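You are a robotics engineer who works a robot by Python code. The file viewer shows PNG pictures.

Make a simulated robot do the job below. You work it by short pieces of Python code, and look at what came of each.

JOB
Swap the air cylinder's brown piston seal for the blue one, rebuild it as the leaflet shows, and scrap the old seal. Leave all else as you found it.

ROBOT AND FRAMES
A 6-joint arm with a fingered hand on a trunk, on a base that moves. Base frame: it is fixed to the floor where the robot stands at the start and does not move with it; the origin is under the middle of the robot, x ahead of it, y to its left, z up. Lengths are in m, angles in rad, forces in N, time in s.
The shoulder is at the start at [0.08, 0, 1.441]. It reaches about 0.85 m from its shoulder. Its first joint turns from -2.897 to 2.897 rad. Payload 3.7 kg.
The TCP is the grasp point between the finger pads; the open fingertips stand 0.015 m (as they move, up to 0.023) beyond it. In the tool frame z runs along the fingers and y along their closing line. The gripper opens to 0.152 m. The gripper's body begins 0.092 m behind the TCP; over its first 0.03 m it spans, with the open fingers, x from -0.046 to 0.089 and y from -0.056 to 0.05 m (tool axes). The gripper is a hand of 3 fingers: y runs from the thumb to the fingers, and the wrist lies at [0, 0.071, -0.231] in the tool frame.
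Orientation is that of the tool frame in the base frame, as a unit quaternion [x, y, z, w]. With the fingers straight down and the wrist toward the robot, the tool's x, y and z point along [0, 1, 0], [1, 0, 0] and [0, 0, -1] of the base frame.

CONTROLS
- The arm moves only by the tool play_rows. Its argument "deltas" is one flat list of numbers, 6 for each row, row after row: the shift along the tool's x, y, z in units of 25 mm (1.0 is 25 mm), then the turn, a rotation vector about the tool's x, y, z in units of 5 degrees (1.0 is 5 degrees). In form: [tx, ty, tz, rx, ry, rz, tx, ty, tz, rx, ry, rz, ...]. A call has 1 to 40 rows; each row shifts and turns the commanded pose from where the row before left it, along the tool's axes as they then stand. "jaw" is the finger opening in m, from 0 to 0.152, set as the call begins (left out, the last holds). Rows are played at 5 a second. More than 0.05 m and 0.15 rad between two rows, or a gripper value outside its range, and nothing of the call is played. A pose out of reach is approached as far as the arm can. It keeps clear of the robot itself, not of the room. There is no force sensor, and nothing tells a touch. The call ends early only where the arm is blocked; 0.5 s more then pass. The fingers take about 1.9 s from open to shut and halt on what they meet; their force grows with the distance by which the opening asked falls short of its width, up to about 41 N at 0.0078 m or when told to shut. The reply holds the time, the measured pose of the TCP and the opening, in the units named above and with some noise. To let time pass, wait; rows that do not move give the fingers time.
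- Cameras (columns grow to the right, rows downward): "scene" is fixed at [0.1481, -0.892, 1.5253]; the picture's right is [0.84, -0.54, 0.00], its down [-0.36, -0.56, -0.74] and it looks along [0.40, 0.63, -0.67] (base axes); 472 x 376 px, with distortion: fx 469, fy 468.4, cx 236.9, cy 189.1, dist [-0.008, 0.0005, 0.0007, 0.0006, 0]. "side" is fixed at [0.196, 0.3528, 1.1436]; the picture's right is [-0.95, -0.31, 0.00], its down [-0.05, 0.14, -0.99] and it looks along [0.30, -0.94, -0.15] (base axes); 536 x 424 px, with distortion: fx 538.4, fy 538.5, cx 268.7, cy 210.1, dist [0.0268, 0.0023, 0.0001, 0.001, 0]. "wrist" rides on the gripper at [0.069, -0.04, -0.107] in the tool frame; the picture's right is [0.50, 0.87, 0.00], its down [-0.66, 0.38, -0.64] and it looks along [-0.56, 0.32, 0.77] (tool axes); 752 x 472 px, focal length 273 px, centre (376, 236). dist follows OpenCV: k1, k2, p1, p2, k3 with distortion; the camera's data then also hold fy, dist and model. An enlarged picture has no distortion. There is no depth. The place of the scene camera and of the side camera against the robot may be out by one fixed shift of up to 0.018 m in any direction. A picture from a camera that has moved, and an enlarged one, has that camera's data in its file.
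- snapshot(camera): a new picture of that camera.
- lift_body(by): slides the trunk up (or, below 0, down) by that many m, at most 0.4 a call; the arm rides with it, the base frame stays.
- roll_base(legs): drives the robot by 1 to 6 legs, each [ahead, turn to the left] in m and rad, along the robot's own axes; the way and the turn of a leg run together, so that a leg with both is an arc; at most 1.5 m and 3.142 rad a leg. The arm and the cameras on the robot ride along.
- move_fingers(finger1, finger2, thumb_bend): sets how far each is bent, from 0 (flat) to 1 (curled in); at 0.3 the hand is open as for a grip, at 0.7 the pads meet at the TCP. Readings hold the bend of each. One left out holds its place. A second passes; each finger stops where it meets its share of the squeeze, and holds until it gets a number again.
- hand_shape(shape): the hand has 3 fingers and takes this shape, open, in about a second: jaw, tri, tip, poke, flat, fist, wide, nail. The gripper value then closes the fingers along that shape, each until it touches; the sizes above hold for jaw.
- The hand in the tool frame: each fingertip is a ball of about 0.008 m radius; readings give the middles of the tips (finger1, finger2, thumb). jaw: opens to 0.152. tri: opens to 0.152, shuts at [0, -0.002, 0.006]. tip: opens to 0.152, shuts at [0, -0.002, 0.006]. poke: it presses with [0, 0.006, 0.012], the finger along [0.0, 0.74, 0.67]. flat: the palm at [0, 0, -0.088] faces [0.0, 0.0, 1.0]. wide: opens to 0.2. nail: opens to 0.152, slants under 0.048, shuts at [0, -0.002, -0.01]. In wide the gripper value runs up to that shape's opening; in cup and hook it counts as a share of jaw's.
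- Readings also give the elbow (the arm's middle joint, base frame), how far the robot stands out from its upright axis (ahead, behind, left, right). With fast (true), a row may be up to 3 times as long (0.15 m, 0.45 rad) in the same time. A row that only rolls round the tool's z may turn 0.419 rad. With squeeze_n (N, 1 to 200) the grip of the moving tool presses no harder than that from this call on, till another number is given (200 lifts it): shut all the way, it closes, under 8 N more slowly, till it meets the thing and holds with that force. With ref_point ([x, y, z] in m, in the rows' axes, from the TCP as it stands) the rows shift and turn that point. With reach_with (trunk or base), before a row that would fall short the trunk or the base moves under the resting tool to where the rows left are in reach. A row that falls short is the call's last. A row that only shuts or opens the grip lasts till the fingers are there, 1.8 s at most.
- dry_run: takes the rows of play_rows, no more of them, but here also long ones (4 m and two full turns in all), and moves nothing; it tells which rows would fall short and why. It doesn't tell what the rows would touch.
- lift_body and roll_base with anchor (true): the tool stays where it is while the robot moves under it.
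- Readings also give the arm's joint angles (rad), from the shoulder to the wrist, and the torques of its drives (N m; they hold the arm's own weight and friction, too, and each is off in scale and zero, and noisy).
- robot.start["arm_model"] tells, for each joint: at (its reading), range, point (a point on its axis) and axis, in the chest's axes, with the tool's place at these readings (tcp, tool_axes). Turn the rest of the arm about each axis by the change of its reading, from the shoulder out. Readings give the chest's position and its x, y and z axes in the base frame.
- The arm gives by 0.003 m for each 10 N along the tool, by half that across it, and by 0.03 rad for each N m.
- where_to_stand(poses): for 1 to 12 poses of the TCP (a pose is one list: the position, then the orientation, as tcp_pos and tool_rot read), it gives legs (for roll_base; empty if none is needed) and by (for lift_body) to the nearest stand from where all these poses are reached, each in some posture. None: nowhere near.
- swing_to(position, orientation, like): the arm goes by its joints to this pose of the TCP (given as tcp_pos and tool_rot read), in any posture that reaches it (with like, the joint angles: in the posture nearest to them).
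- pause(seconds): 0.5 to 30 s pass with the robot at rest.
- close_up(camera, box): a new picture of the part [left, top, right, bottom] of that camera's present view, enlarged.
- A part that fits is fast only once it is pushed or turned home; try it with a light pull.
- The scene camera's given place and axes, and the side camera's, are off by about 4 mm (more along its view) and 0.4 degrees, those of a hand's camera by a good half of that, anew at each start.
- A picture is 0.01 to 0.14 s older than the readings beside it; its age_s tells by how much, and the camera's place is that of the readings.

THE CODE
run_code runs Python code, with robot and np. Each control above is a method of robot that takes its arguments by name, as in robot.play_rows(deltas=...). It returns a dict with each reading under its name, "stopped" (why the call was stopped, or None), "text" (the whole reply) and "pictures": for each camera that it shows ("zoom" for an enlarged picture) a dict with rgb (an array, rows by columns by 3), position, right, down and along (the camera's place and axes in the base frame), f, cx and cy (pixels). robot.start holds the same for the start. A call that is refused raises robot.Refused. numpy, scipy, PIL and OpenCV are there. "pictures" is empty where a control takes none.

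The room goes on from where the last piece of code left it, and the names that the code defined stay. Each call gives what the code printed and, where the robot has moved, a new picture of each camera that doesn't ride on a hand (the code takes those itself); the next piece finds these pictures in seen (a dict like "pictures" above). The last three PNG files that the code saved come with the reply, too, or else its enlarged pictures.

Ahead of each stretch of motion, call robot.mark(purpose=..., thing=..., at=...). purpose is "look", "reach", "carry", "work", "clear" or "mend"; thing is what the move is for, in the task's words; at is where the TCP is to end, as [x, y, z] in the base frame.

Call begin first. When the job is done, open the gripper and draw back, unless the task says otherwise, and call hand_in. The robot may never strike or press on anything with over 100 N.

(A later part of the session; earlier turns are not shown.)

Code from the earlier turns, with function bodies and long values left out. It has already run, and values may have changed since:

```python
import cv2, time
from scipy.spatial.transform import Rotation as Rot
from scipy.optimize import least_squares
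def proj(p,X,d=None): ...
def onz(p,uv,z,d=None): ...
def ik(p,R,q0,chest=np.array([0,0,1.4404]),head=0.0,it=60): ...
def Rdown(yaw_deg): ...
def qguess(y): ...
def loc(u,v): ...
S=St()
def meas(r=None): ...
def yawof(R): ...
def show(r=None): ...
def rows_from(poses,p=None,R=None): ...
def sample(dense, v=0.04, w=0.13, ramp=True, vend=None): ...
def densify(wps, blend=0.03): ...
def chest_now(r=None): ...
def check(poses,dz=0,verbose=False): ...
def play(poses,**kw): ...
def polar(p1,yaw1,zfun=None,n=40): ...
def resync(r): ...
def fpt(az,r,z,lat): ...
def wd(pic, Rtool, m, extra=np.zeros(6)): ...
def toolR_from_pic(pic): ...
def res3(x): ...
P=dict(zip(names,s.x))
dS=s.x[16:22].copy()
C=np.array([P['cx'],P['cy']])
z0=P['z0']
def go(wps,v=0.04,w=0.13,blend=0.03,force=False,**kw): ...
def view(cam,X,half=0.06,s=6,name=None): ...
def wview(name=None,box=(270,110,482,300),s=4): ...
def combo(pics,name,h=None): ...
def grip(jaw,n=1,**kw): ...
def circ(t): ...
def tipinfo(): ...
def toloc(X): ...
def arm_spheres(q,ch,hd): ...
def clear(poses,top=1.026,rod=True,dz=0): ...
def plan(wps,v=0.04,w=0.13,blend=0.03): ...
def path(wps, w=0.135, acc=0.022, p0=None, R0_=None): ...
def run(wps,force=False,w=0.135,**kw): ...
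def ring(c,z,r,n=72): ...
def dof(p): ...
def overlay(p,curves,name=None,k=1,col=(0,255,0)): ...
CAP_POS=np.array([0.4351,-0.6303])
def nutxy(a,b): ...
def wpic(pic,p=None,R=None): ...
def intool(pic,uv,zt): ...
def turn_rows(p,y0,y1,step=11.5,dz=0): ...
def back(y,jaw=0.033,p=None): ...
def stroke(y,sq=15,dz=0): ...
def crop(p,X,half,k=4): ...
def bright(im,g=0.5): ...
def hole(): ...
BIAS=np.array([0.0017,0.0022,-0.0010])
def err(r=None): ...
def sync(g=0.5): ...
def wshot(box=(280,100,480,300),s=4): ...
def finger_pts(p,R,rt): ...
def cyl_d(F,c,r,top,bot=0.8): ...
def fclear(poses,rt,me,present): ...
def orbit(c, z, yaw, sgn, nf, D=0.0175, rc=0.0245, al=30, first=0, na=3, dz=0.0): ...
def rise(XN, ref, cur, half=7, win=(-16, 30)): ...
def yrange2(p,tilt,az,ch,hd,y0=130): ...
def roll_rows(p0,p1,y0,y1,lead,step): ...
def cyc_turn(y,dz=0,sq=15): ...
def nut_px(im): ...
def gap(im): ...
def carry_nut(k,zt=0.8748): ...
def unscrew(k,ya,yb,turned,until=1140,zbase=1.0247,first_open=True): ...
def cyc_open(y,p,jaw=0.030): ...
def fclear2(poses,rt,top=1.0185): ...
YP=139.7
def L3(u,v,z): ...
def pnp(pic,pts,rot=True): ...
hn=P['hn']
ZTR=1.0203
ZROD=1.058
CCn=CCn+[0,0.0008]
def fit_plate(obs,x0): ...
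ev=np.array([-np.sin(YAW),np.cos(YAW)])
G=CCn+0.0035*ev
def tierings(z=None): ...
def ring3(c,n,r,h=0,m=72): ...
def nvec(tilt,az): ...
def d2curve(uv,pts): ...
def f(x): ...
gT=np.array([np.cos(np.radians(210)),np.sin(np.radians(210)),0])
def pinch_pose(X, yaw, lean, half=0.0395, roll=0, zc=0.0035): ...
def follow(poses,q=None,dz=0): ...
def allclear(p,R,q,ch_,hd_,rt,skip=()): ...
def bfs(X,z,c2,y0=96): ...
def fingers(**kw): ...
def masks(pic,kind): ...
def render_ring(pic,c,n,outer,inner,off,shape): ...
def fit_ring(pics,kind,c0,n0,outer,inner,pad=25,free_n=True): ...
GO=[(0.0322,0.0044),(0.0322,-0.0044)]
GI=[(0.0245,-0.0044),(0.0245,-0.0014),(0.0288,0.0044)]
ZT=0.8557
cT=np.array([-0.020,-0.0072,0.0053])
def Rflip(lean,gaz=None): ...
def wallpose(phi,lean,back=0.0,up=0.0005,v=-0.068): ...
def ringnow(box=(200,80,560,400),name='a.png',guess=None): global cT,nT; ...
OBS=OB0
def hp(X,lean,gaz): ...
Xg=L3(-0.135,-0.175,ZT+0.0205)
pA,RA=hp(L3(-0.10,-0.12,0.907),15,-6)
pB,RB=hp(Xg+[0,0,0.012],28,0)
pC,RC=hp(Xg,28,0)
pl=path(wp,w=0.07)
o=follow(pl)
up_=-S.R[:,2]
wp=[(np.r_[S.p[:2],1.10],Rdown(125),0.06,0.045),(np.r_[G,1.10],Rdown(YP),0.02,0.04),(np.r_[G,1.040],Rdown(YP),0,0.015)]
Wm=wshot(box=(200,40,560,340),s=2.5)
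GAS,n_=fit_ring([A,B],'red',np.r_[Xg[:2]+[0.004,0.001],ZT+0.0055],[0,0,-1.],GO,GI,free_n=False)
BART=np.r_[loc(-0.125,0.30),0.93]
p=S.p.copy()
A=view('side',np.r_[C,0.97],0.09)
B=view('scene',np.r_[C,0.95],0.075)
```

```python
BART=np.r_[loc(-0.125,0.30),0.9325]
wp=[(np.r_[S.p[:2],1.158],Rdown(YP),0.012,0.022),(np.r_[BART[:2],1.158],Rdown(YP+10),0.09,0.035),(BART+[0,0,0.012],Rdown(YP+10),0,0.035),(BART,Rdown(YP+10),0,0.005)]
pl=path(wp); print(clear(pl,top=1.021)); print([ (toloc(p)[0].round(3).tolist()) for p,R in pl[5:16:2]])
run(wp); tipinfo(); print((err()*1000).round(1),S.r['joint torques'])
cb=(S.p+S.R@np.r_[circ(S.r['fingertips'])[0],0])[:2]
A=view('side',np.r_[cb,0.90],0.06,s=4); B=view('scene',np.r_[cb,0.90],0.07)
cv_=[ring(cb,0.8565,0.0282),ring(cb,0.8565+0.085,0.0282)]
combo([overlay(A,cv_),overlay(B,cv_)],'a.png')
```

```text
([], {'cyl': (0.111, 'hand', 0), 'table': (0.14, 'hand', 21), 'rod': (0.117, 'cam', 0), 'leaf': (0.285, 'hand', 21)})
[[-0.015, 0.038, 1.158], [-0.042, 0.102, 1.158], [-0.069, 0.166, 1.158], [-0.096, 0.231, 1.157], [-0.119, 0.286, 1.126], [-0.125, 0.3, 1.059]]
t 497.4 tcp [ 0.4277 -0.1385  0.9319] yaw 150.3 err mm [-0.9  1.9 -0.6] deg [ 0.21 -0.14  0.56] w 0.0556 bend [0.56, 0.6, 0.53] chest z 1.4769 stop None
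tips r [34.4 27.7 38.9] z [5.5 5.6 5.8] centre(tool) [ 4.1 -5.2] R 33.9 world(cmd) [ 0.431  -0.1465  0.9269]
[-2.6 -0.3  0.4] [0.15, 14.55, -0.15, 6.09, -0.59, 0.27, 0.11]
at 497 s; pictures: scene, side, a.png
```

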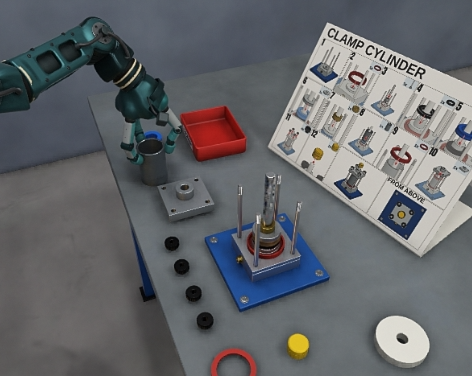

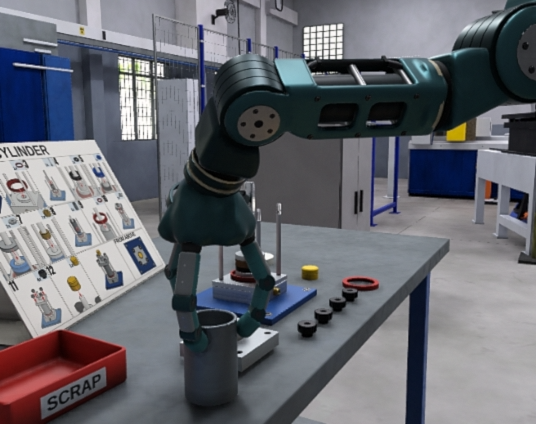

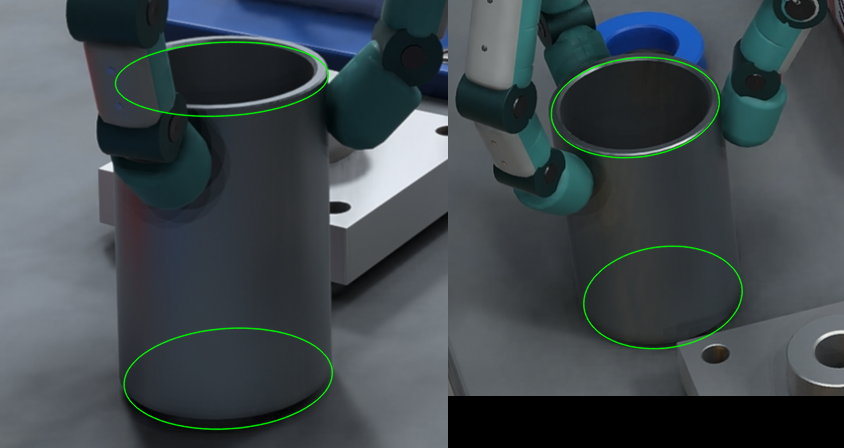

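```python
run([(S.p-[0,0,0.003],S.R,0,0.004)]); BAR_T=(S.p.copy(),cb.copy())
robot.mark(purpose='clear',thing='barrel',at=(S.p+[0,0,0.13]).tolist())
play([(S.p,S.R)]+path([(S.p+[0,0,0.03],S.R,0.01,0.02),(np.r_[S.p[:2]+[-0.02,-0.06],1.10],Rdown(150),0,0.04)]),jaw=0.076); show()
A=view('side',np.r_[C,0.93],0.045); B=view('scene',np.r_[C,0.93],0.045); PA,PB=A,B
combo([overlay(A,[],k=2.5),overlay(B,[],k=2.5)],'a.png')
def zfront(pic,y,c,r,k=1):
    # height of a ring's front edge seen at picture row y
    zs=np.linspace(0.85,1.15,601); ys=[proj(pic,ring(c,z,r),dof(pic))[:,1].max()*k for z in zs]; return round(float(np.interp(-y,-np.array(ys),zs)),4)
```

```text
t 498.1 tcp [ 0.428  -0.1393  0.9289] yaw 150.2 err mm [-0.6  1.1 -0.6] deg [ 0.21 -0.14  0.46] w 0.0556 bend [0.56, 0.6, 0.53] chest z 1.4769 stop None
t 500.8 tcp [ 0.4091 -0.2009  1.0999] yaw 150.2 err mm [ 0.5 -0.5 -0.1] deg [ 0.31 -0.08  0.16] w 0.076 bend [0.5, 0.5, 0.5] chest z 1.4769 stop None
at 501 s; pictures: scene, side, a.png
```

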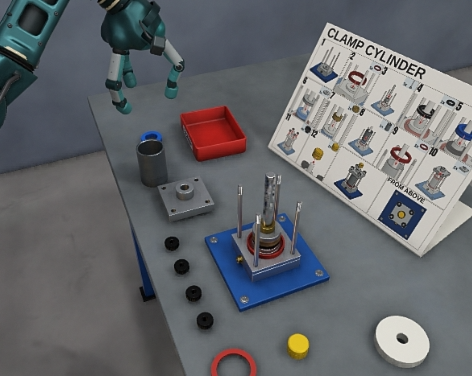

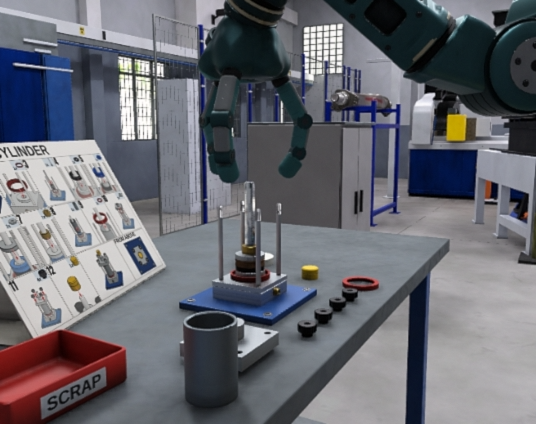

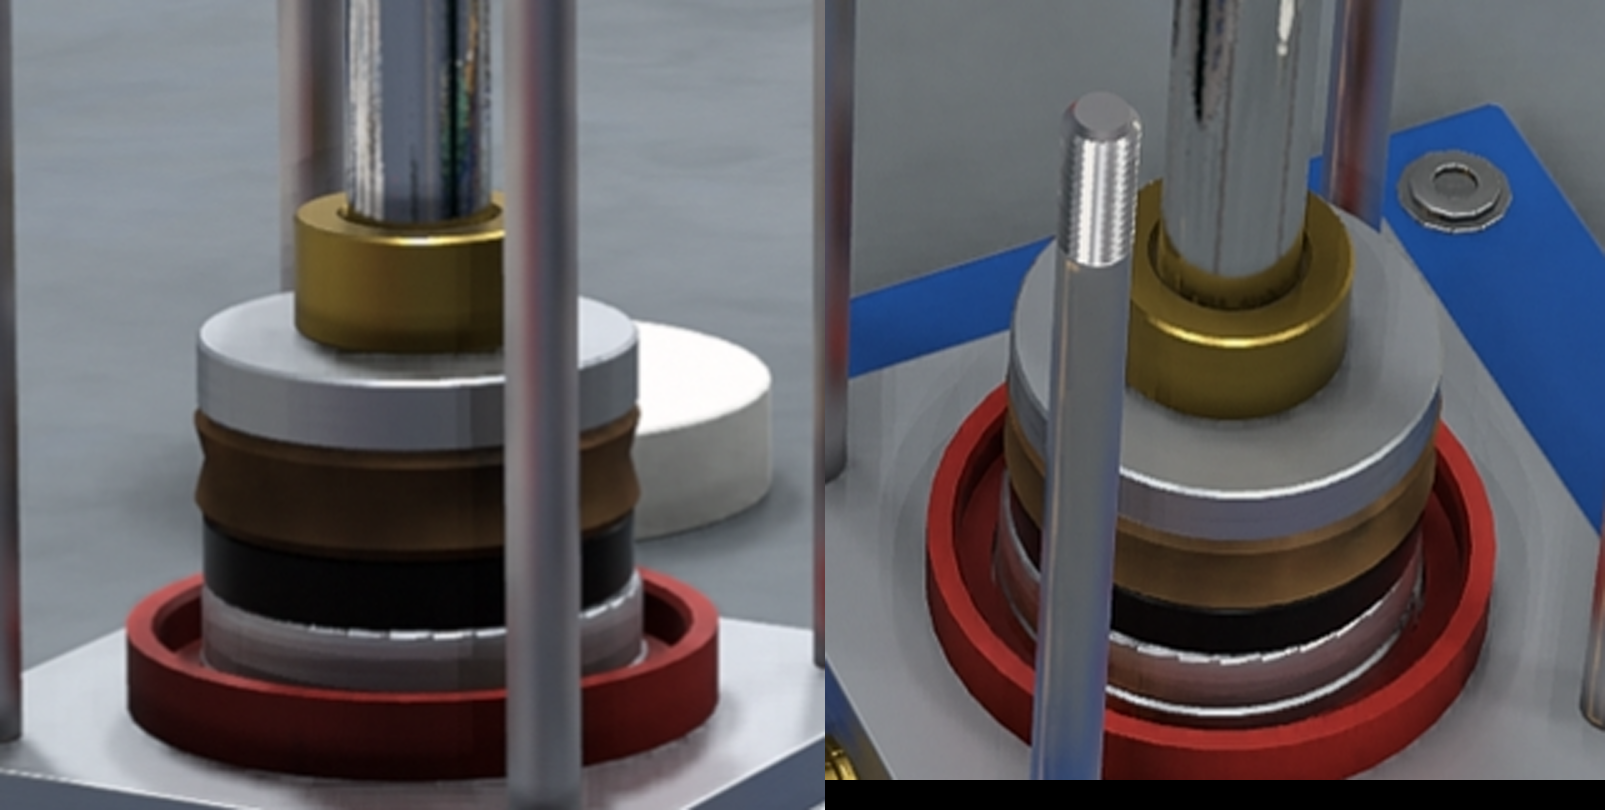

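```python
for n,y,r in[('spacer top',238,0.0133),('spacer bot',352,0.0133),('washer top',381,0.0237),('washer bot',450,0.0237),('seal bot',560,0.0232),('black bot',632,0.0232),('gasket top',703,0.032),('gasket bot',778,0.032)]:
    print(n,zfront(PA,y,C,r,2.5))
# white stand from the scene picture
WHp=view('scene',[0.578,-0.705,0.868],0.05)
im=WHp['rgb'].astype(float).mean(2); top=(im>165).astype(np.uint8); n_,lab,st_,_=cv2.connectedComponentsWithStats(top); top=(lab==1+np.argmax(st_[1:,4])).astype(np.uint8)
cs,_=cv2.findContours(top,cv2.RETR_CCOMP,cv2.CHAIN_APPROX_NONE); cs=sorted(cs,key=len)[::-1][:2]
for zt in(0.870,0.872):
    for c_ in cs:
        X=np.array([onz(WHp,uv,zt,dS) for uv in c_[:,0,:]])[:,:2]; Am=np.c_[2*X,np.ones(len(X))]; sol=np.linalg.lstsq(Am,(X**2).sum(1),rcond=None)[0]; print(zt,sol[:2].round(4),np.sqrt(sol[2]+sol[0]**2+sol[1]**2).round(4))
WS=np.array([0.5775,-0.7065])
A=view('side',np.r_[WS,0.865],0.05)
cv_=[ring(WS,0.8565,0.038),ring(WS,0.871,0.038),ring(WS,0.871,0.008)]; combo([overlay(A,cv_,k=2),overlay(WHp,cv_,k=1.5)],'a.png')
```

```text
spacer top 0.9528
spacer bot 0.9402
washer top 0.9395
washer bot 0.9319
seal bot 0.9197
black bot 0.9117
gasket top 0.9063
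gasket bot 0.8981
0.87 [ 0.5777 -0.7062] 0.0393
0.87 [ 0.5778 -0.7061] 0.0096
0.872 [ 0.5764 -0.7068] 0.0392
0.872 [ 0.5765 -0.7067] 0.0095
at 501 s; pictures: a.png
```

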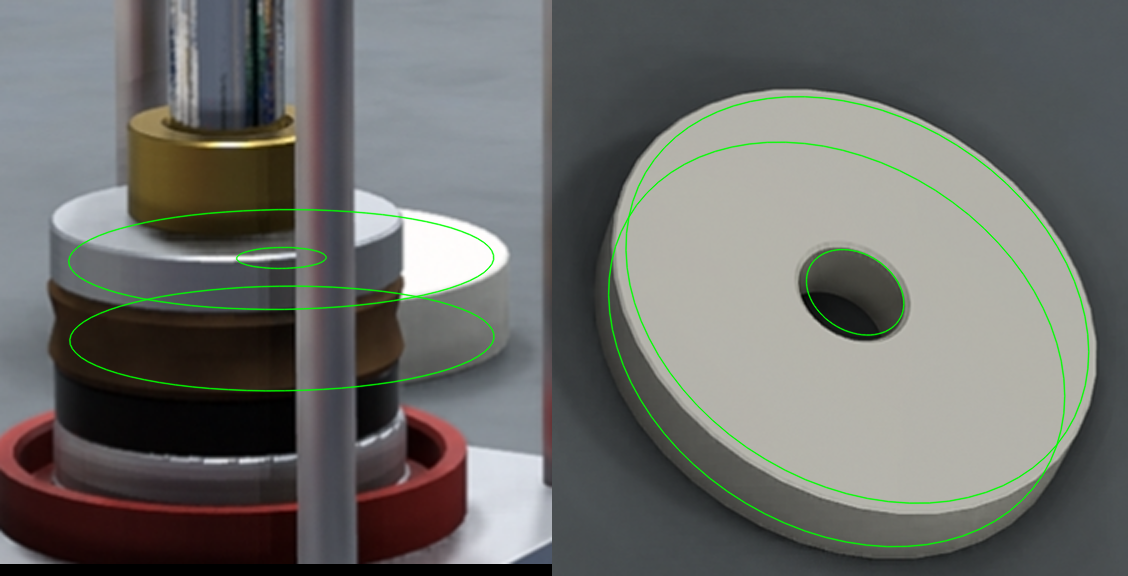

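```python
A=view('side',S.p+[0,0,0.07],0.10,s=4)
ls=[]
for rr in(0.0,0.03,0.04,0.05):
    ls.append(np.array([S.p+S.R@(gT*rr+[0,0,z]) for z in(-0.07,-0.16)]))
for z in(-0.088,-0.10,-0.12,-0.14): ls.append(np.array([S.p+S.R@(gT*rr+[0,0,z]) for rr in(0,0.06)]))
overlay(A,ls,'a.png',k=1.4)
```

```text
at 501 s; pictures: a.png
```

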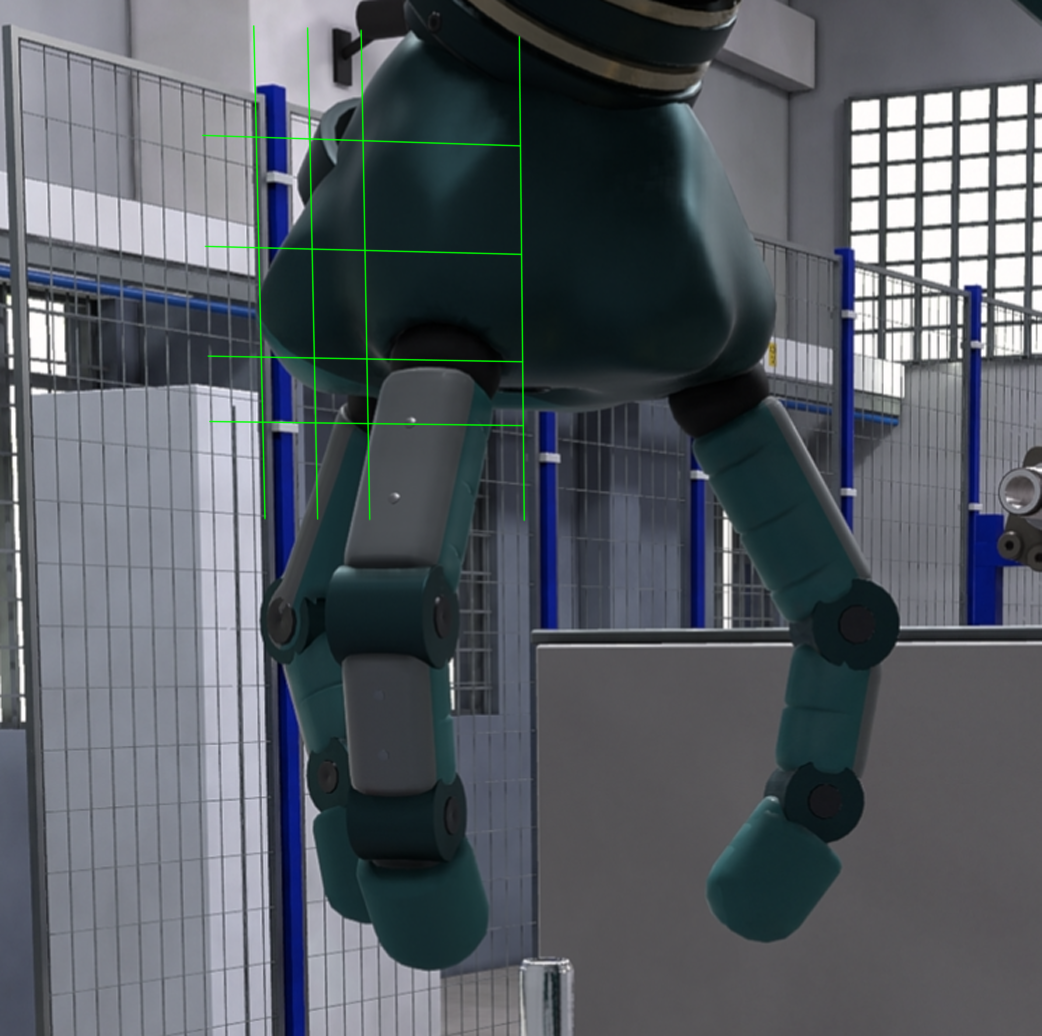

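```python
WS=np.array([0.577,-0.7063]); SEAL=np.array([0.484,-0.019]); BIN=np.array([0.605,-0.09])
ch,hd=chest_now()
def yr(X,lean,c2,half=0.032,pin=True):
    sh=c2[:2]+0.08*np.array([np.cos(hd),np.sin(hd)]); rho=np.degrees(np.arctan2(*(np.array(X[:2])-sh)[::-1])); ok=[]
    for y in range(int(rho/5)*5+45,int(rho)+185,5):
        p,R=pinch_pose(X,y,-lean,half=half,zc=0.011) if pin else (np.array(X),Rdown(y))
        g=qguess(y-rho); g[0]=hd-np.radians(rho); q,e=ik(p+BIAS,R,g,c2,hd,it=20)
        if e<5e-4 and q[3]>0.35: ok.append(y)
    return (ok[0],ok[-1]) if ok else None
for fw,dz in((0.13,0),(0.13,-0.06),(0.15,0),(0.15,-0.05),(0.15,-0.10),(0.17,-0.04)):
    c2=ch+np.array([fw*np.cos(hd),fw*np.sin(hd),dz])
    print(fw,dz,'cyl',yr([*CCn,1.052],0,c2,pin=False),yr([*CCn,1.09],0,c2,pin=False),'stand',yr([*WS,1.02],0,c2,pin=False),yr([*WS,0.942],0,c2,pin=False),'pinch',yr([*WS,0.893],24,c2),yr([*WS,1.06],24,c2),'cap',yr([*CAP_POS,0.883],24,c2),'bin',yr([*BIN,0.885],0,c2,pin=False),yr([*BIN,0.885],12,c2),'seal',yr([*SEAL,0.868],0,c2,pin=False))
```

```text
0.13 0 cyl (90, 160) (100, 160) stand (85, 140) (125, 140) pinch (75, 125) (40, 135) cap (20, 125) bin None (175, 190) seal None
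0.13 -0.06 cyl (105, 160) (120, 155) stand (65, 140) (90, 140) pinch (55, 130) (30, 135) cap (30, 125) bin None (140, 195) seal (160, 215)
0.15 0 cyl (90, 160) (105, 160) stand (65, 140) (100, 140) pinch (65, 125) (30, 135) cap (10, 125) bin None (160, 195) seal (200, 220)
0.15 -0.05 cyl (105, 160) (120, 155) stand (50, 135) (75, 140) pinch (50, 130) (35, 135) cap (30, 125) bin (195, 205) (135, 200) seal (160, 215)
0.15 -0.1 cyl (130, 155) None stand (40, 135) (60, 135) pinch (40, 130) (45, 140) cap (40, 125) bin (160, 205) (120, 200) seal (135, 215)
0.17 -0.04 cyl (110, 160) (125, 155) stand (40, 135) (65, 140) pinch (50, 130) (40, 135) cap (30, 125) bin (185, 205) (135, 200) seal (160, 220)
at 501 s; pictures: none, as the robot has not moved
```

```python
robot.mark(purpose='reach',thing='piston rod',at=[*CCn,1.05])
def basemove(d,anchor=False):
    pm0,Rm0=meas(); r=robot.roll_base(legs=[[d,0]],**({'anchor':True} if anchor else {})); pm1,Rm1=meas(r)
    if not anchor: S.p=S.p+(pm1-pm0); S.R=Rdown(yawof(S.R)+yawof(Rm1)-yawof(Rm0))
    S.r=r; show(); print(r['robot x, y, heading'])
basemove(0.15)
r=robot.lift_body(by=-0.07,anchor=True); S.r=r; show(); ch,hd=chest_now()
S.p=S.p+0.5*(err()-np.array([-0.0015,0,0]))
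wp=[(np.r_[CCn,1.088],Rdown(133),0,0.04)]
print(clear(path(wp),top=1.021)); run(wp,jaw=0.03); print((err()*1000).round(1))
Wm=wshot(box=(240,40,520,280),s=3)
overlay(wpic(Wm),tierings()+[ring(CCn,0.9063,0.032),ring(CCn,ZROD,0.0062)],'a.png')
```

```text
t 502.3 tcp [ 0.5469 -0.2431  1.0999] yaw 150.3 err mm [ 0.5 -0.5 -0.1] deg [ 0.17 -0.3   0.16] w 0.076 bend [0.5, 0.5, 0.5] chest z 1.4783 stop None
[0.0295, -0.3665, -0.316]
t 504.0 tcp [ 0.5501 -0.2458  1.0992] yaw 150.2 err mm [ 3.7 -3.2 -0.8] deg [ 0.27 -0.24  0.06] w 0.076 bend [0.5, 0.5, 0.5] chest z 1.4058 stop None
([], {'cyl': (0.117, 'elbow', 6), 'table': (0.176, 'elbow', 6), 'rod': (0.116, 'cam', 3), 'leaf': (0.29, 'hand', 0)})
t 505.9 tcp [ 0.4986 -0.4595  1.0867] yaw 133.1 err mm [ 2.  -0.8 -1.3] deg [ 0.34 -0.24  0.07] w 0.0309 bend [0.63, 0.63, 0.62] chest z 1.4058 stop None
[ 0.3 -3.  -0.3]
at 506 s; pictures: scene, side, a.png
```

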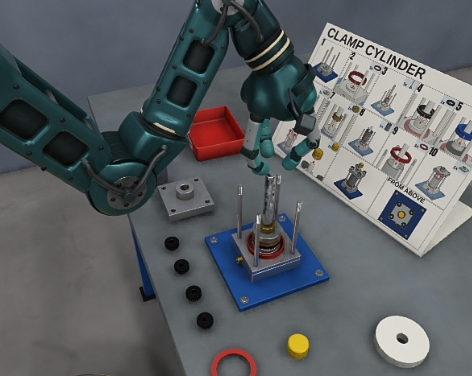

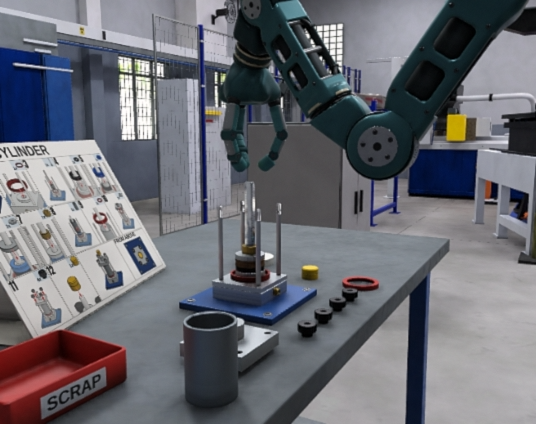

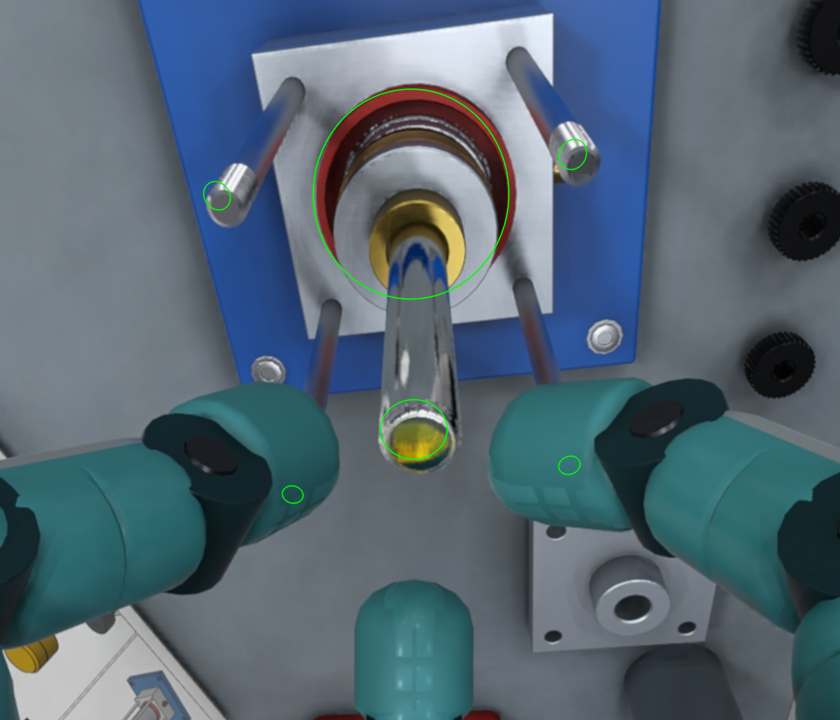

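```python
ZG=z0+P['zg']; hg=P['hg']; hs=P['hs']; ZS=z0+P['zs']
x=pnp(Wm,[(L3(hn,-hn,ZTR),(221,203)),(L3(-hn,-hn,ZTR),(576,159)),(L3(hg,-hg,ZG),(251,54)),(L3(-hg,-hg,ZG),(553,14)),(L3(-hg,hg,ZG),(552,313)),(L3(hg,hg,ZG),(309,340)),(L3(hs,hs,ZS),(268,369)),(L3(-hs,hs,ZS),(604,337))])
w_=wpic(Wm,S.p+x[:3],Rot.from_rotvec(x[3:]).as_matrix()@S.R); print('rod top',onz(w_,(418,441),ZROD).round(4),CCn)
```

```text
hand offset mm [-0.4 -1.4  0.3] deg [ 0.22 -0.6   0.17] res [ 2. -1. -1.  1.  0. -1. -1. -1. -0. -1. -1. -2.  0.  4.  1.  1.]
rod top [ 0.4964 -0.4573  1.058 ] [ 0.49664 -0.45873]
at 506 s; pictures: none, as the robot has not moved
```

```python
S.p=S.p+np.array([-0.0004,-0.0014,0.0003])
RP=np.array([0.4964,-0.4578])
run([(np.r_[RP,1.07],Rdown(133),0.002,0.012),(np.r_[RP,1.048],Rdown(133),0,0.012)])
robot.mark(purpose='carry',thing='piston with its rings, to the white stand',at=[*WS,1.016])
grip(0.0,squeeze_n=30); tipinfo(); PIS_G=S.p.copy()
WPi0=wshot(box=(240,40,520,300),s=3)
run([(S.p+[0,0,0.038],S.R,0,0.008)]); tipinfo(); print(S.r['joint torques'])
A=view('side',np.r_[C,0.99],0.115,s=4); B=view('scene',np.r_[C,0.95],0.07); WPi1=wshot(box=(240,40,520,300),s=2)
combo([A,B,WPi1],'a.png')
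```

```text
t 507.0 tcp [ 0.4991 -0.4558  1.0455] yaw 133.2 err mm [ 2.7  2.  -2.5] deg [ 0.3  -0.13  0.18] w 0.0309 bend [0.62, 0.63, 0.62] chest z 1.4058 stop None
t 508.3 tcp [ 0.4993 -0.4559  1.0454] yaw 133.1 err mm [ 2.9  1.9 -2.6] deg [ 0.3  -0.13  0.07] w 0.0099 bend [0.67, 0.68, 0.67] chest z 1.4058 stop None
tips r [14.3 12.1 14.1] z [6.6 6.5 7. ] centre(tool) [ 1.3 -0.6] R 13.5 world(cmd) [ 0.4959 -0.4591  1.0413]
t 509.7 tcp [ 0.5007 -0.456   1.083 ] yaw 133.2 err mm [ 4.3  1.8 -3. ] deg [ 0.19 -0.17  0.18] w 0.0102 bend [0.67, 0.69, 0.67] chest z 1.4058 stop None
tips r [13.5 12.  12.8] z [6.4 4.7 5. ] centre(tool) [ 0.9 -0.1] R 12.8 world(cmd) [ 0.4958 -0.4584  1.0806]
[0.8, 13.35, -0.27, 4.61, -0.3, 0.82, 0.12]
at 510 s; pictures: scene, side, a.png
```

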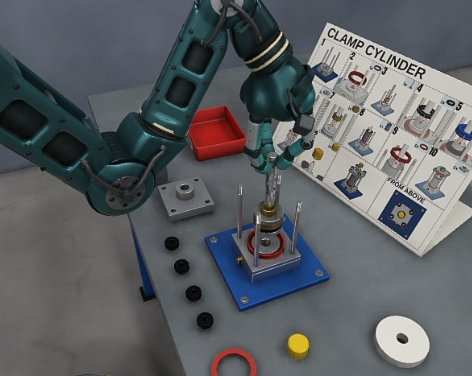

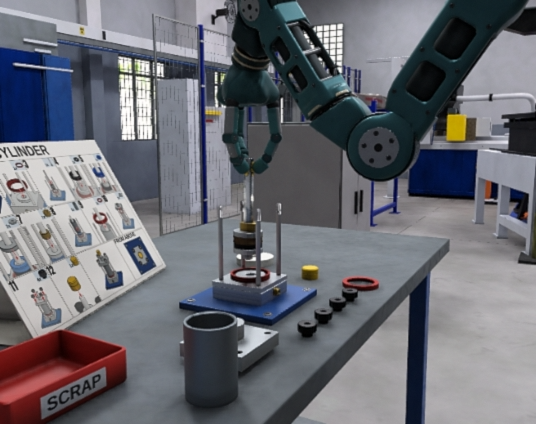

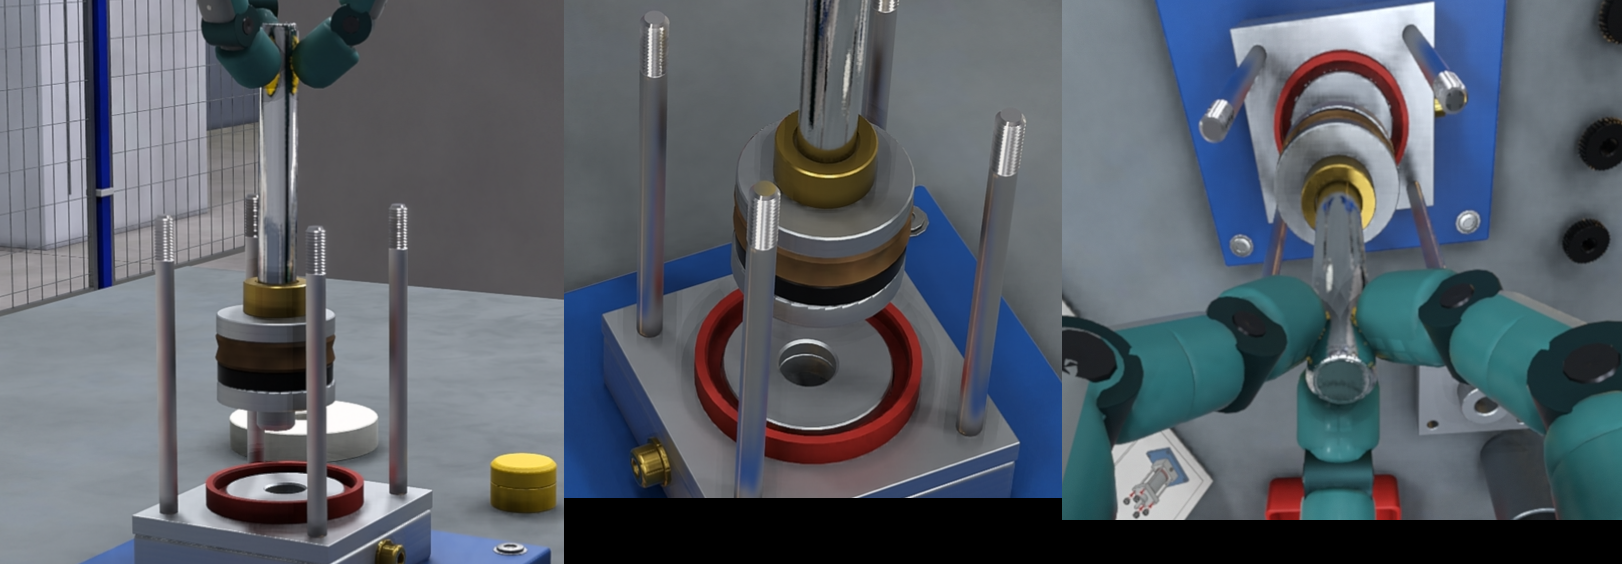

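```python
def xy_from_cols(items,z,x0):
    # items: (pic, column of the axis at height z)
    s_=least_squares(lambda x:[proj(p,[x[0],x[1],z],dof(p))[0,0]-u for p,u in items],x0,x_scale=1e-3); return s_.x
pb=xy_from_cols([(A,276),(B,262)],0.973,C); print('washer centre (camera frame) minus cylinder axis',((pb-C)*1000).round(1))
ps=xy_from_cols([(A,275.5),(B,256)],0.943,C); print('flange',((ps-C)*1000).round(1)); print('stub bottom z',zfront(A,430,ps,0.0075),'flange bottom',zfront(A,412,ps,0.0237),S.p)
PIS_OFF=S.R.T@np.r_[(ps-C)+CCn-S.p[:2],0]; print(PIS_OFF)
```

```text
washer centre (camera frame) minus cylinder axis [3.  1.3]
flange [3.3 1.9]
stub bottom z 0.9306 flange bottom 0.942 [ 0.4964 -0.4578  1.086 ]
[-0.00326006 -0.00171654  0.        ]
at 510 s; pictures: none, as the robot has not moved
```

```python
def pis(xy,z,yaw): R=Rdown(yaw); return np.r_[xy,z]-R@PIS_OFF,R
a,Ra=pis(CCn-0.005*ev,1.086,133); b,Rb=pis(CCn-0.085*ev,1.086,133); c,Rc_=pis(WS,1.075,122); d,Rd=pis(WS,1.034,122)
wp=[(a,Ra,0.003,0.008),(b,Rb,0.02,0.014),(c,Rc_,0.025,0.025),(d,Rd,0,0.012)]
print(clear(path(wp),top=1.021,rod=False)); run(wp); tipinfo(); print((err()*1000).round(1))
A=view('side',np.r_[WS,0.895],0.05); B=view('scene',np.r_[WS,0.895],0.055); Wm=wshot(box=(280,40,480,260),s=3)
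cv_=[ring(WS,0.8715,0.040),ring(WS,0.890,0.0237),ring(WS,0.926,0.0237)]
combo([overlay(A,cv_,k=2),overlay(B,cv_,k=1.5),overlay(wpic(Wm),cv_)],'a.png')
```

```text
([], {'cyl': (0.105, 'elbow', 10), 'table': (0.173, 'elbow', 1), 'leaf': (0.271, 'hand', 16)})
t 514.5 tcp [ 0.5774 -0.7048  1.0307] yaw 122.2 err mm [ 4.1  1.8 -3.3] deg [ 0.36 -0.02  0.16] w 0.0102 bend [0.67, 0.69, 0.67] chest z 1.4073 stop None
tips r [13.5 12.  12.8] z [6.4 4.7 5. ] centre(tool) [ 0.9 -0.1] R 12.8 world(cmd) [ 0.5726 -0.7071  1.0286]
[ 2.4 -0.4 -2.3]
at 515 s; pictures: scene, side, a.png
```

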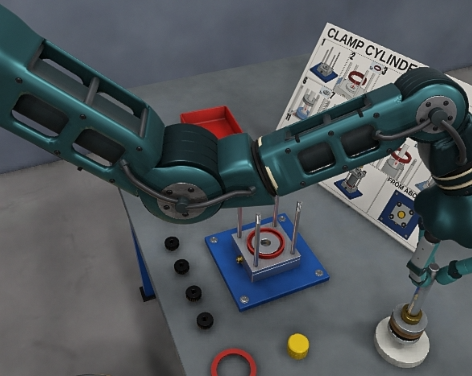

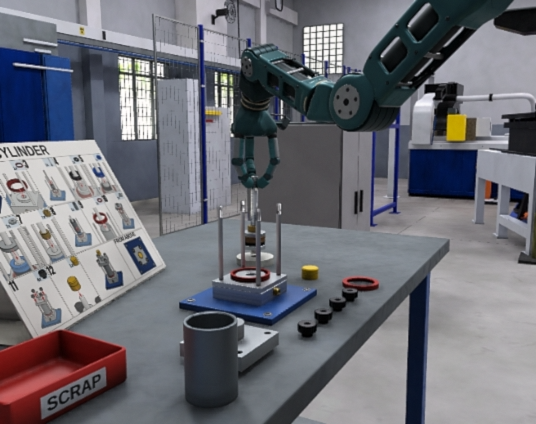

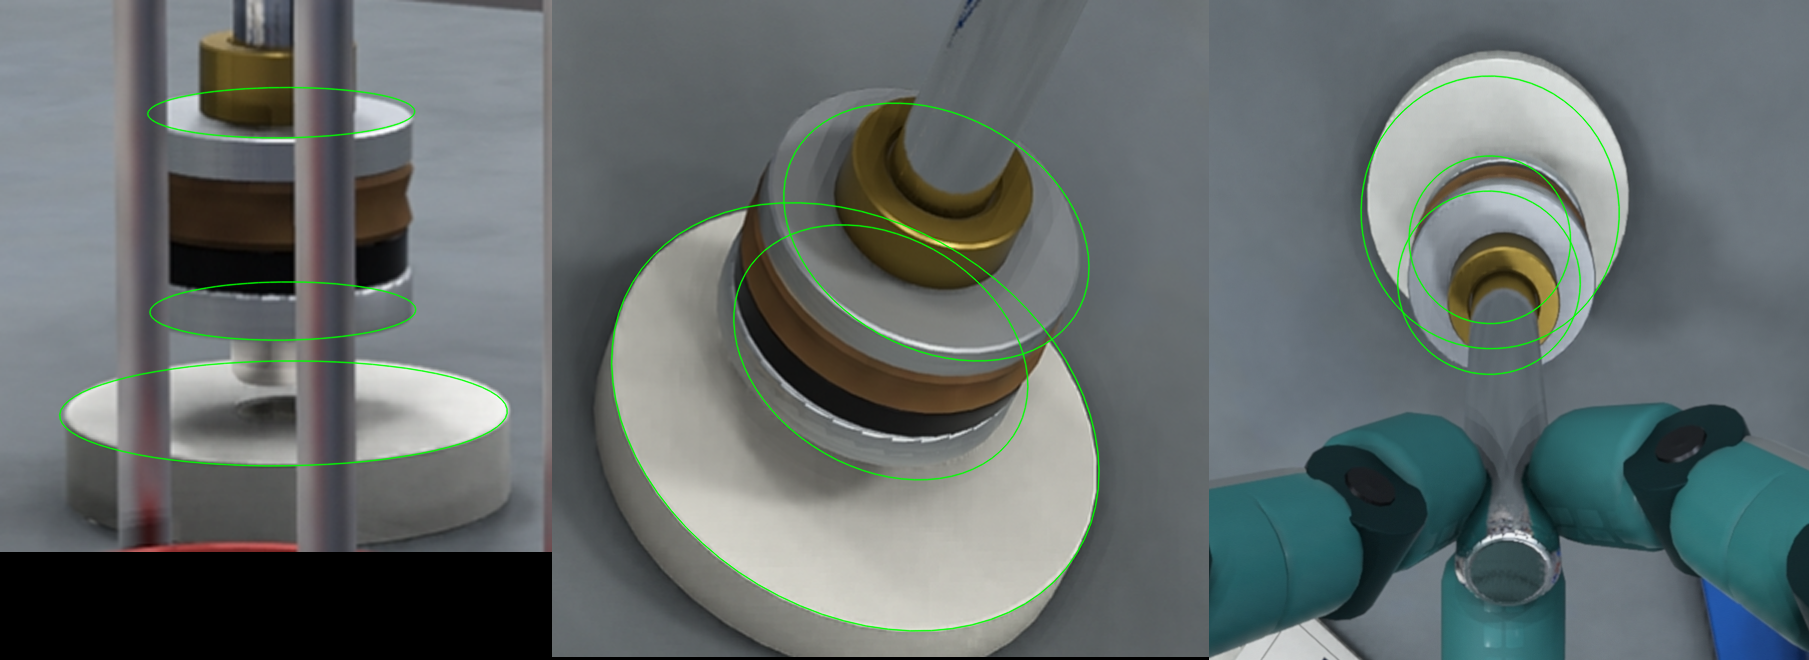

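```python
S.p=S.p+np.array([0.0001,0.0036,0])
d,Rd=pis(WS,1.030,122); run([(d,Rd,0,0.004)]); print((err()*1000).round(1))
A=view('side',np.r_[WS,0.895],0.05); B=view('scene',np.r_[WS,0.895],0.055); Wm=wshot(box=(280,40,480,260),s=3)
cv_=[ring(WS,0.8715,0.040),ring(WS,0.886,0.0237),ring(WS,0.922,0.0237)]
combo([overlay(A,cv_,k=2),overlay(B,cv_,k=1.5),overlay(wpic(Wm),cv_)],'a.png')
```

```text
t 515.4 tcp [ 0.5779 -0.7097  1.0265] yaw 122.2 err mm [ 4.6 -3.1 -3.5] deg [ 0.36 -0.02  0.16] w 0.0105 bend [0.67, 0.69, 0.67] chest z 1.4073 stop None
[ 2.9 -5.3 -2.5]
at 515 s; pictures: scene, side, a.png
```

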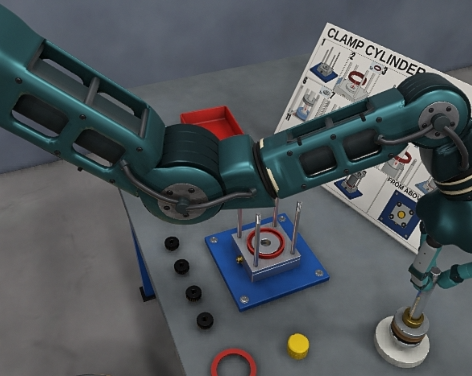

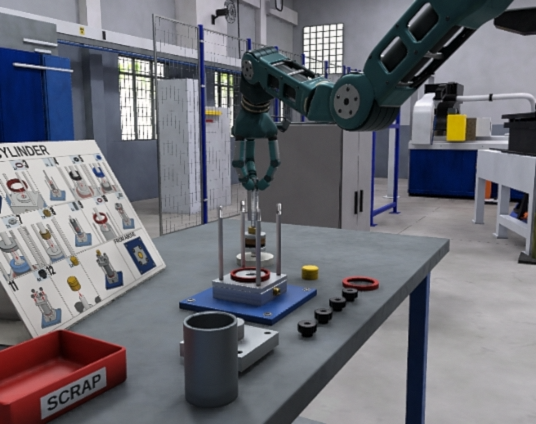

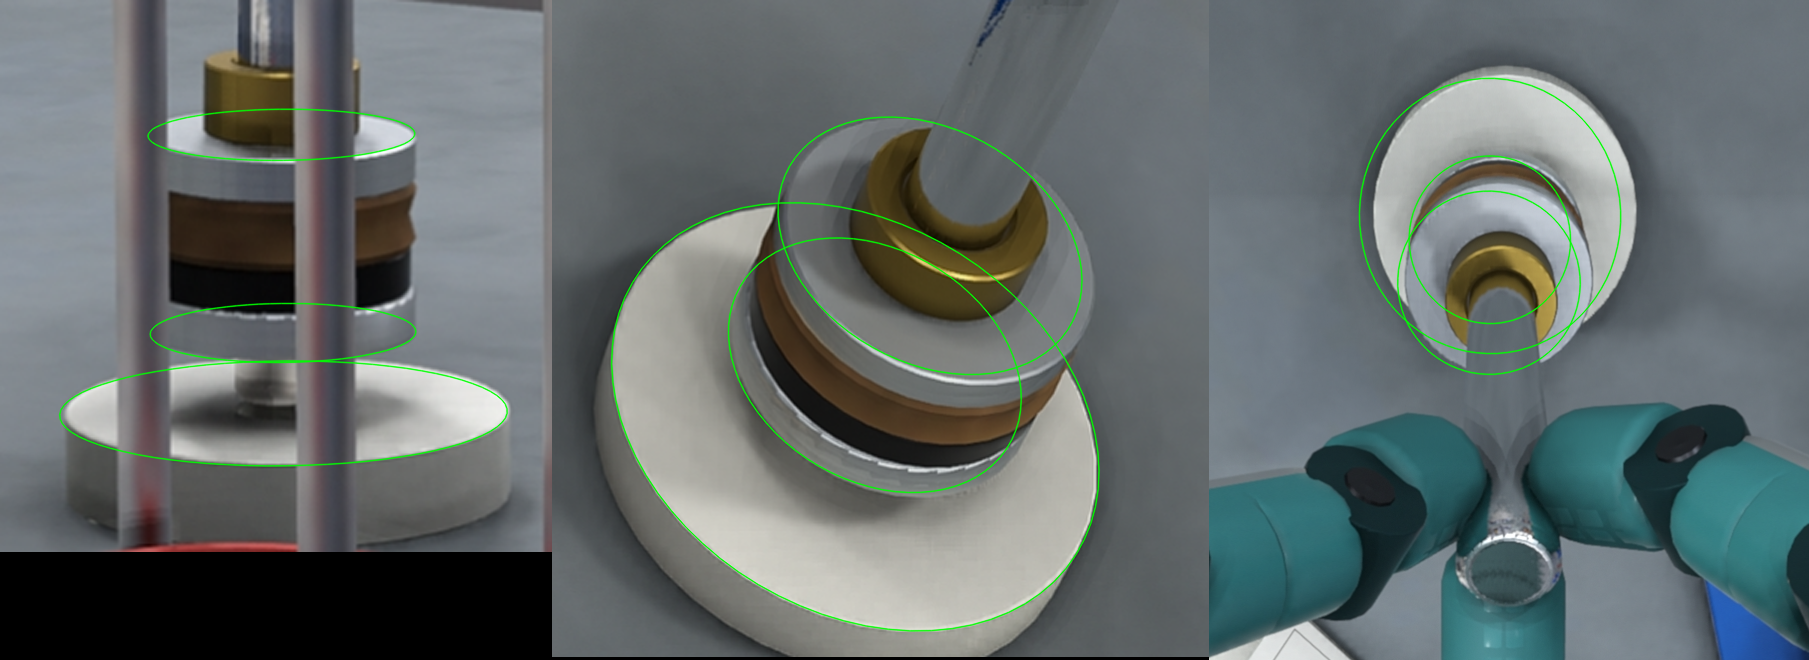

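```python
S.p=S.p+np.array([0.0005,-0.0009,0])
d,Rd=pis(WS,1.0152,122); run([(d,Rd,0,0.003)]); print((err()*1000).round(1),S.r['joint torques']); tipinfo()
A=view('side',np.r_[WS,0.895],0.05); B=view('scene',np.r_[WS,0.895],0.055)
cv_=[ring(WS,0.8715,0.040),ring(WS,0.8715,0.0237),ring(WS,0.9078,0.0237)]
combo([overlay(A,cv_,k=2),overlay(B,cv_,k=1.5)],'a.png')
```

```text
t 517.1 tcp [ 0.5763 -0.7087  1.0134] yaw 122.2 err mm [ 3.  -2.1 -1.8] deg [ 0.25 -0.05  0.16] w 0.0105 bend [0.67, 0.69, 0.67] chest z 1.4073 stop None
[ 1.3 -4.3 -0.8] [0.4, 17.3, 0.06, 6.43, -0.34, 0.65, 0.07]
tips r [13.5 12.  13.3] z [6.4 4.7 4.5] centre(tool) [ 0.9 -0.3] R 13.0 world(cmd) [ 0.5728 -0.7073  1.01  ]
at 517 s; pictures: scene, side, a.png
```

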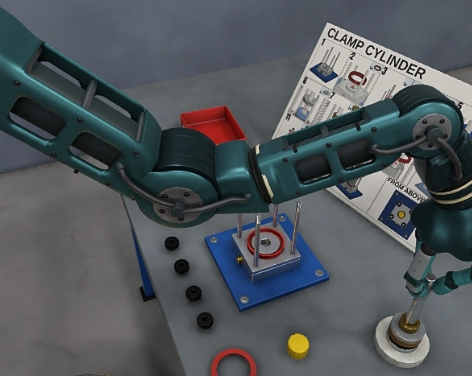

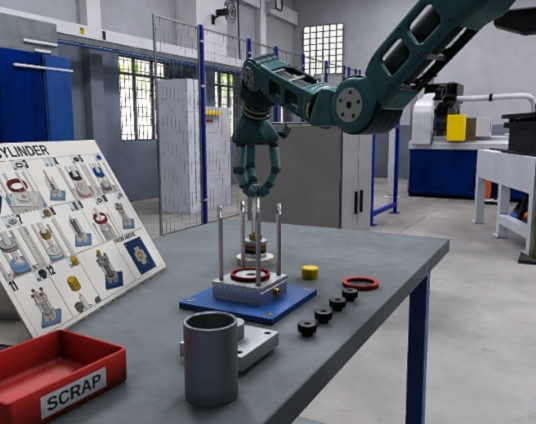

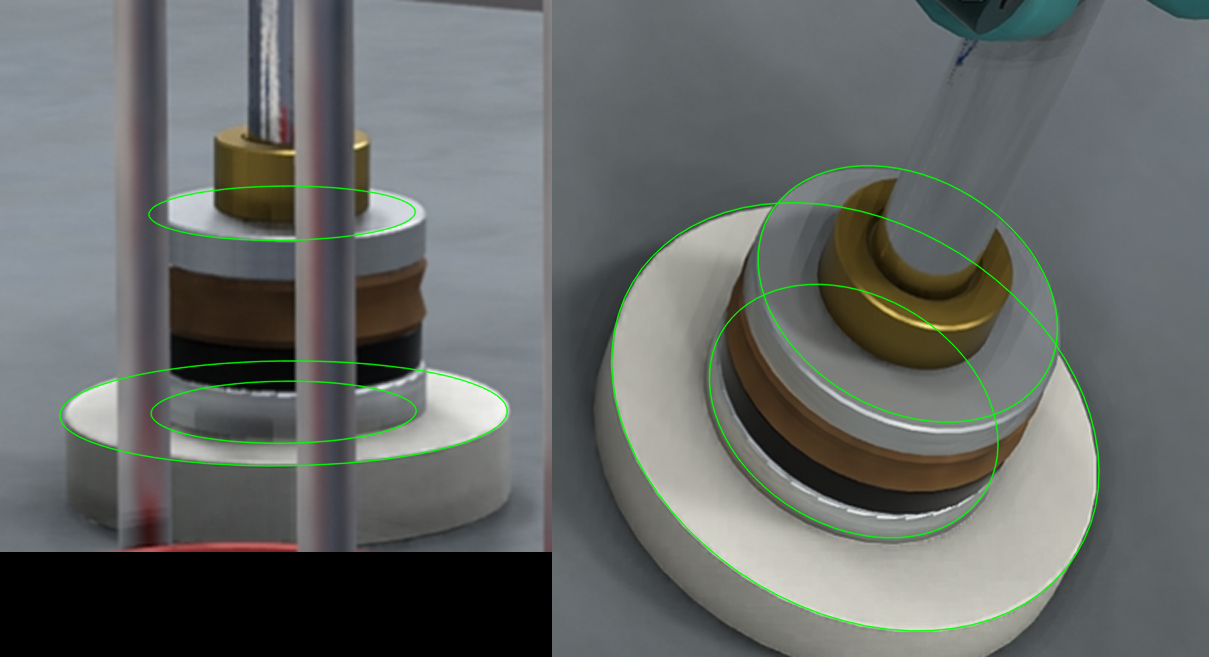

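```python
run([(S.p-[0,0,0.001],S.R,0,0.003)]); PIS_T=(S.p.copy(),S.R.copy())
PS=WS+np.array([-0.0012,-0.0005])      # piston axis on the stand, camera frame
ZSP,ZWA,ZSE=0.9143,0.9038,0.8938       # mid heights of spacer, washer, seal on the stand
def tp(X,yaw,tilt,half,zc): return pinch_pose(X,yaw,-tilt,half=half,zc=zc)
def rodclear(p,R,top=1.026):
    # clearance of the rod to the palm's outline on the gap side
    prof=np.array([(0,-0.091),(0.030,-0.092),(0.042,-0.096),(0.048,-0.102),(0.050,-0.109),(0.048,-0.117),(0.041,-0.128),(0.035,-0.14)])
    pts=np.array([p+R@(gT*a+[0,0,z]) for a,z in np.c_[np.interp(np.linspace(0,7,50),range(8),prof[:,0]),np.interp(np.linspace(0,7,50),range(8),prof[:,1])]])
    return cyl_d(np.c_[pts,np.zeros(len(pts))],PS,0.008,top)
YS=97
for z,th,half in((ZSP+0.0015,25,0.0215),(ZWA+0.001,24,0.032),(ZSE,24,0.032)):
    p,R=tp([*PS,z],YS,th,half,0.010); print(round(rodclear(p,R)*1000,1))
OBS['plate']=(np.array([0.4508,-0.252]),0.064,0.90); OBS['barrel']=(BAR_T[1],0.029,0.943); OBS['gasket']=(GAS[:2],0.033,0.866); OBS.pop('rod',None); OBS['stack']=(PS,0.0245,0.908); OBS['white']=(WS,0.04,0.8715)
pT,RT=tp([*PS,1.012],YS,25,0.0215,0.010); pS,RS=tp([*PS,ZSP+0.012],YS,25,0.0215,0.010)
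robot.mark(purpose='reach',thing='brass spacer',at=pS.tolist())
wp=[(pT,RT,0.01,0.02),(pS,RS,0,0.025)]; pl=path(wp,w=0.12); o=follow(pl); print(max(e for q,e in o),[round(rodclear(p,R)*1000) for p,R in pl])
print({k:round(v*1000) for k,v in allclear(pS,RS,o[-1][0],ch,hd,0.031).items() if v<0.06})
print([round(cyl_d(finger_pts(p,R,0.031),PS,0.008,1.026)*1000) for p,R in pl])
```

```text
t 517.8 tcp [ 0.5768 -0.7087  1.0132] yaw 122.2 err mm [ 3.5 -2.1 -1. ] deg [ 0.25 -0.05  0.16] w 0.0105 bend [0.67, 0.69, 0.67] chest z 1.4073 stop None
8.8
10.6
10.6
6.657518623621966e-06 [79, 80, 80, 81, 81, 70, 48, 28, 13]
{'white': 30, 'cyl': 51, 'stack': 9, 'table': 46}
[13, 11, 10, 10, 10, 11, 11, 11, 11]
at 518 s; pictures: scene, side
```

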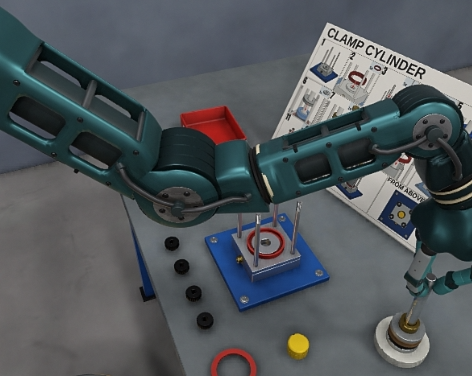

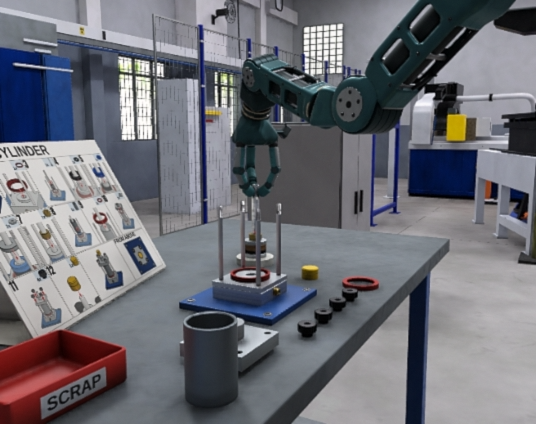

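```python
S.p=S.p+np.array([0.0023,-0.0027,-0.0005])
pl=[(S.p,S.R)]+path([(pT,RT,0.01,0.02),(pS,RS,0,0.025)],w=0.12)
play(pl,jaw=0.048,squeeze_n=5); show(); print((err()*1000).round(1))
fingers(finger2=0.585,thumb_bend=0.585)
def stackview(z,name='a.png',extra=[]):
    global A,Wm
    A=view('side',np.r_[PS,z],0.05); Wm=wshot(box=(230,90,480,340),s=3)
    cv_=[ring(PS,0.9078,0.0237),ring(PS,1.026,0.0062),ring(WS,0.8715,0.04)]+extra
    combo([overlay(A,cv_,k=2.4),overlay(wpic(Wm),cv_)],name)
stackview(0.92,extra=[ring(PS,0.9208,0.0133)])
```

```text
t 521.3 tcp [ 0.5618 -0.6972  0.9258] yaw 94.7 err mm [ 0.2  3.6 -4.3] deg [ 0.52 -0.1   0.16] w 0.0489 bend [0.57, 0.57, 0.57] chest z 1.4079 stop None
[-1.5  1.4 -3.3]
t 522.4 tcp [ 0.5614 -0.6969  0.9258] yaw 94.7 err mm [-0.2  3.9 -4.3] deg [ 0.52 -0.1   0.16] w 0.0404 bend [0.57, 0.58, 0.58] chest z 1.4079 stop None
tips mm [[27.8, 16.3, 5.8], [-26.7, 14.6, 5.8], [0.6, -30.8, 5.4]] chord 53.0
at 522 s; pictures: scene, side, a.png
```

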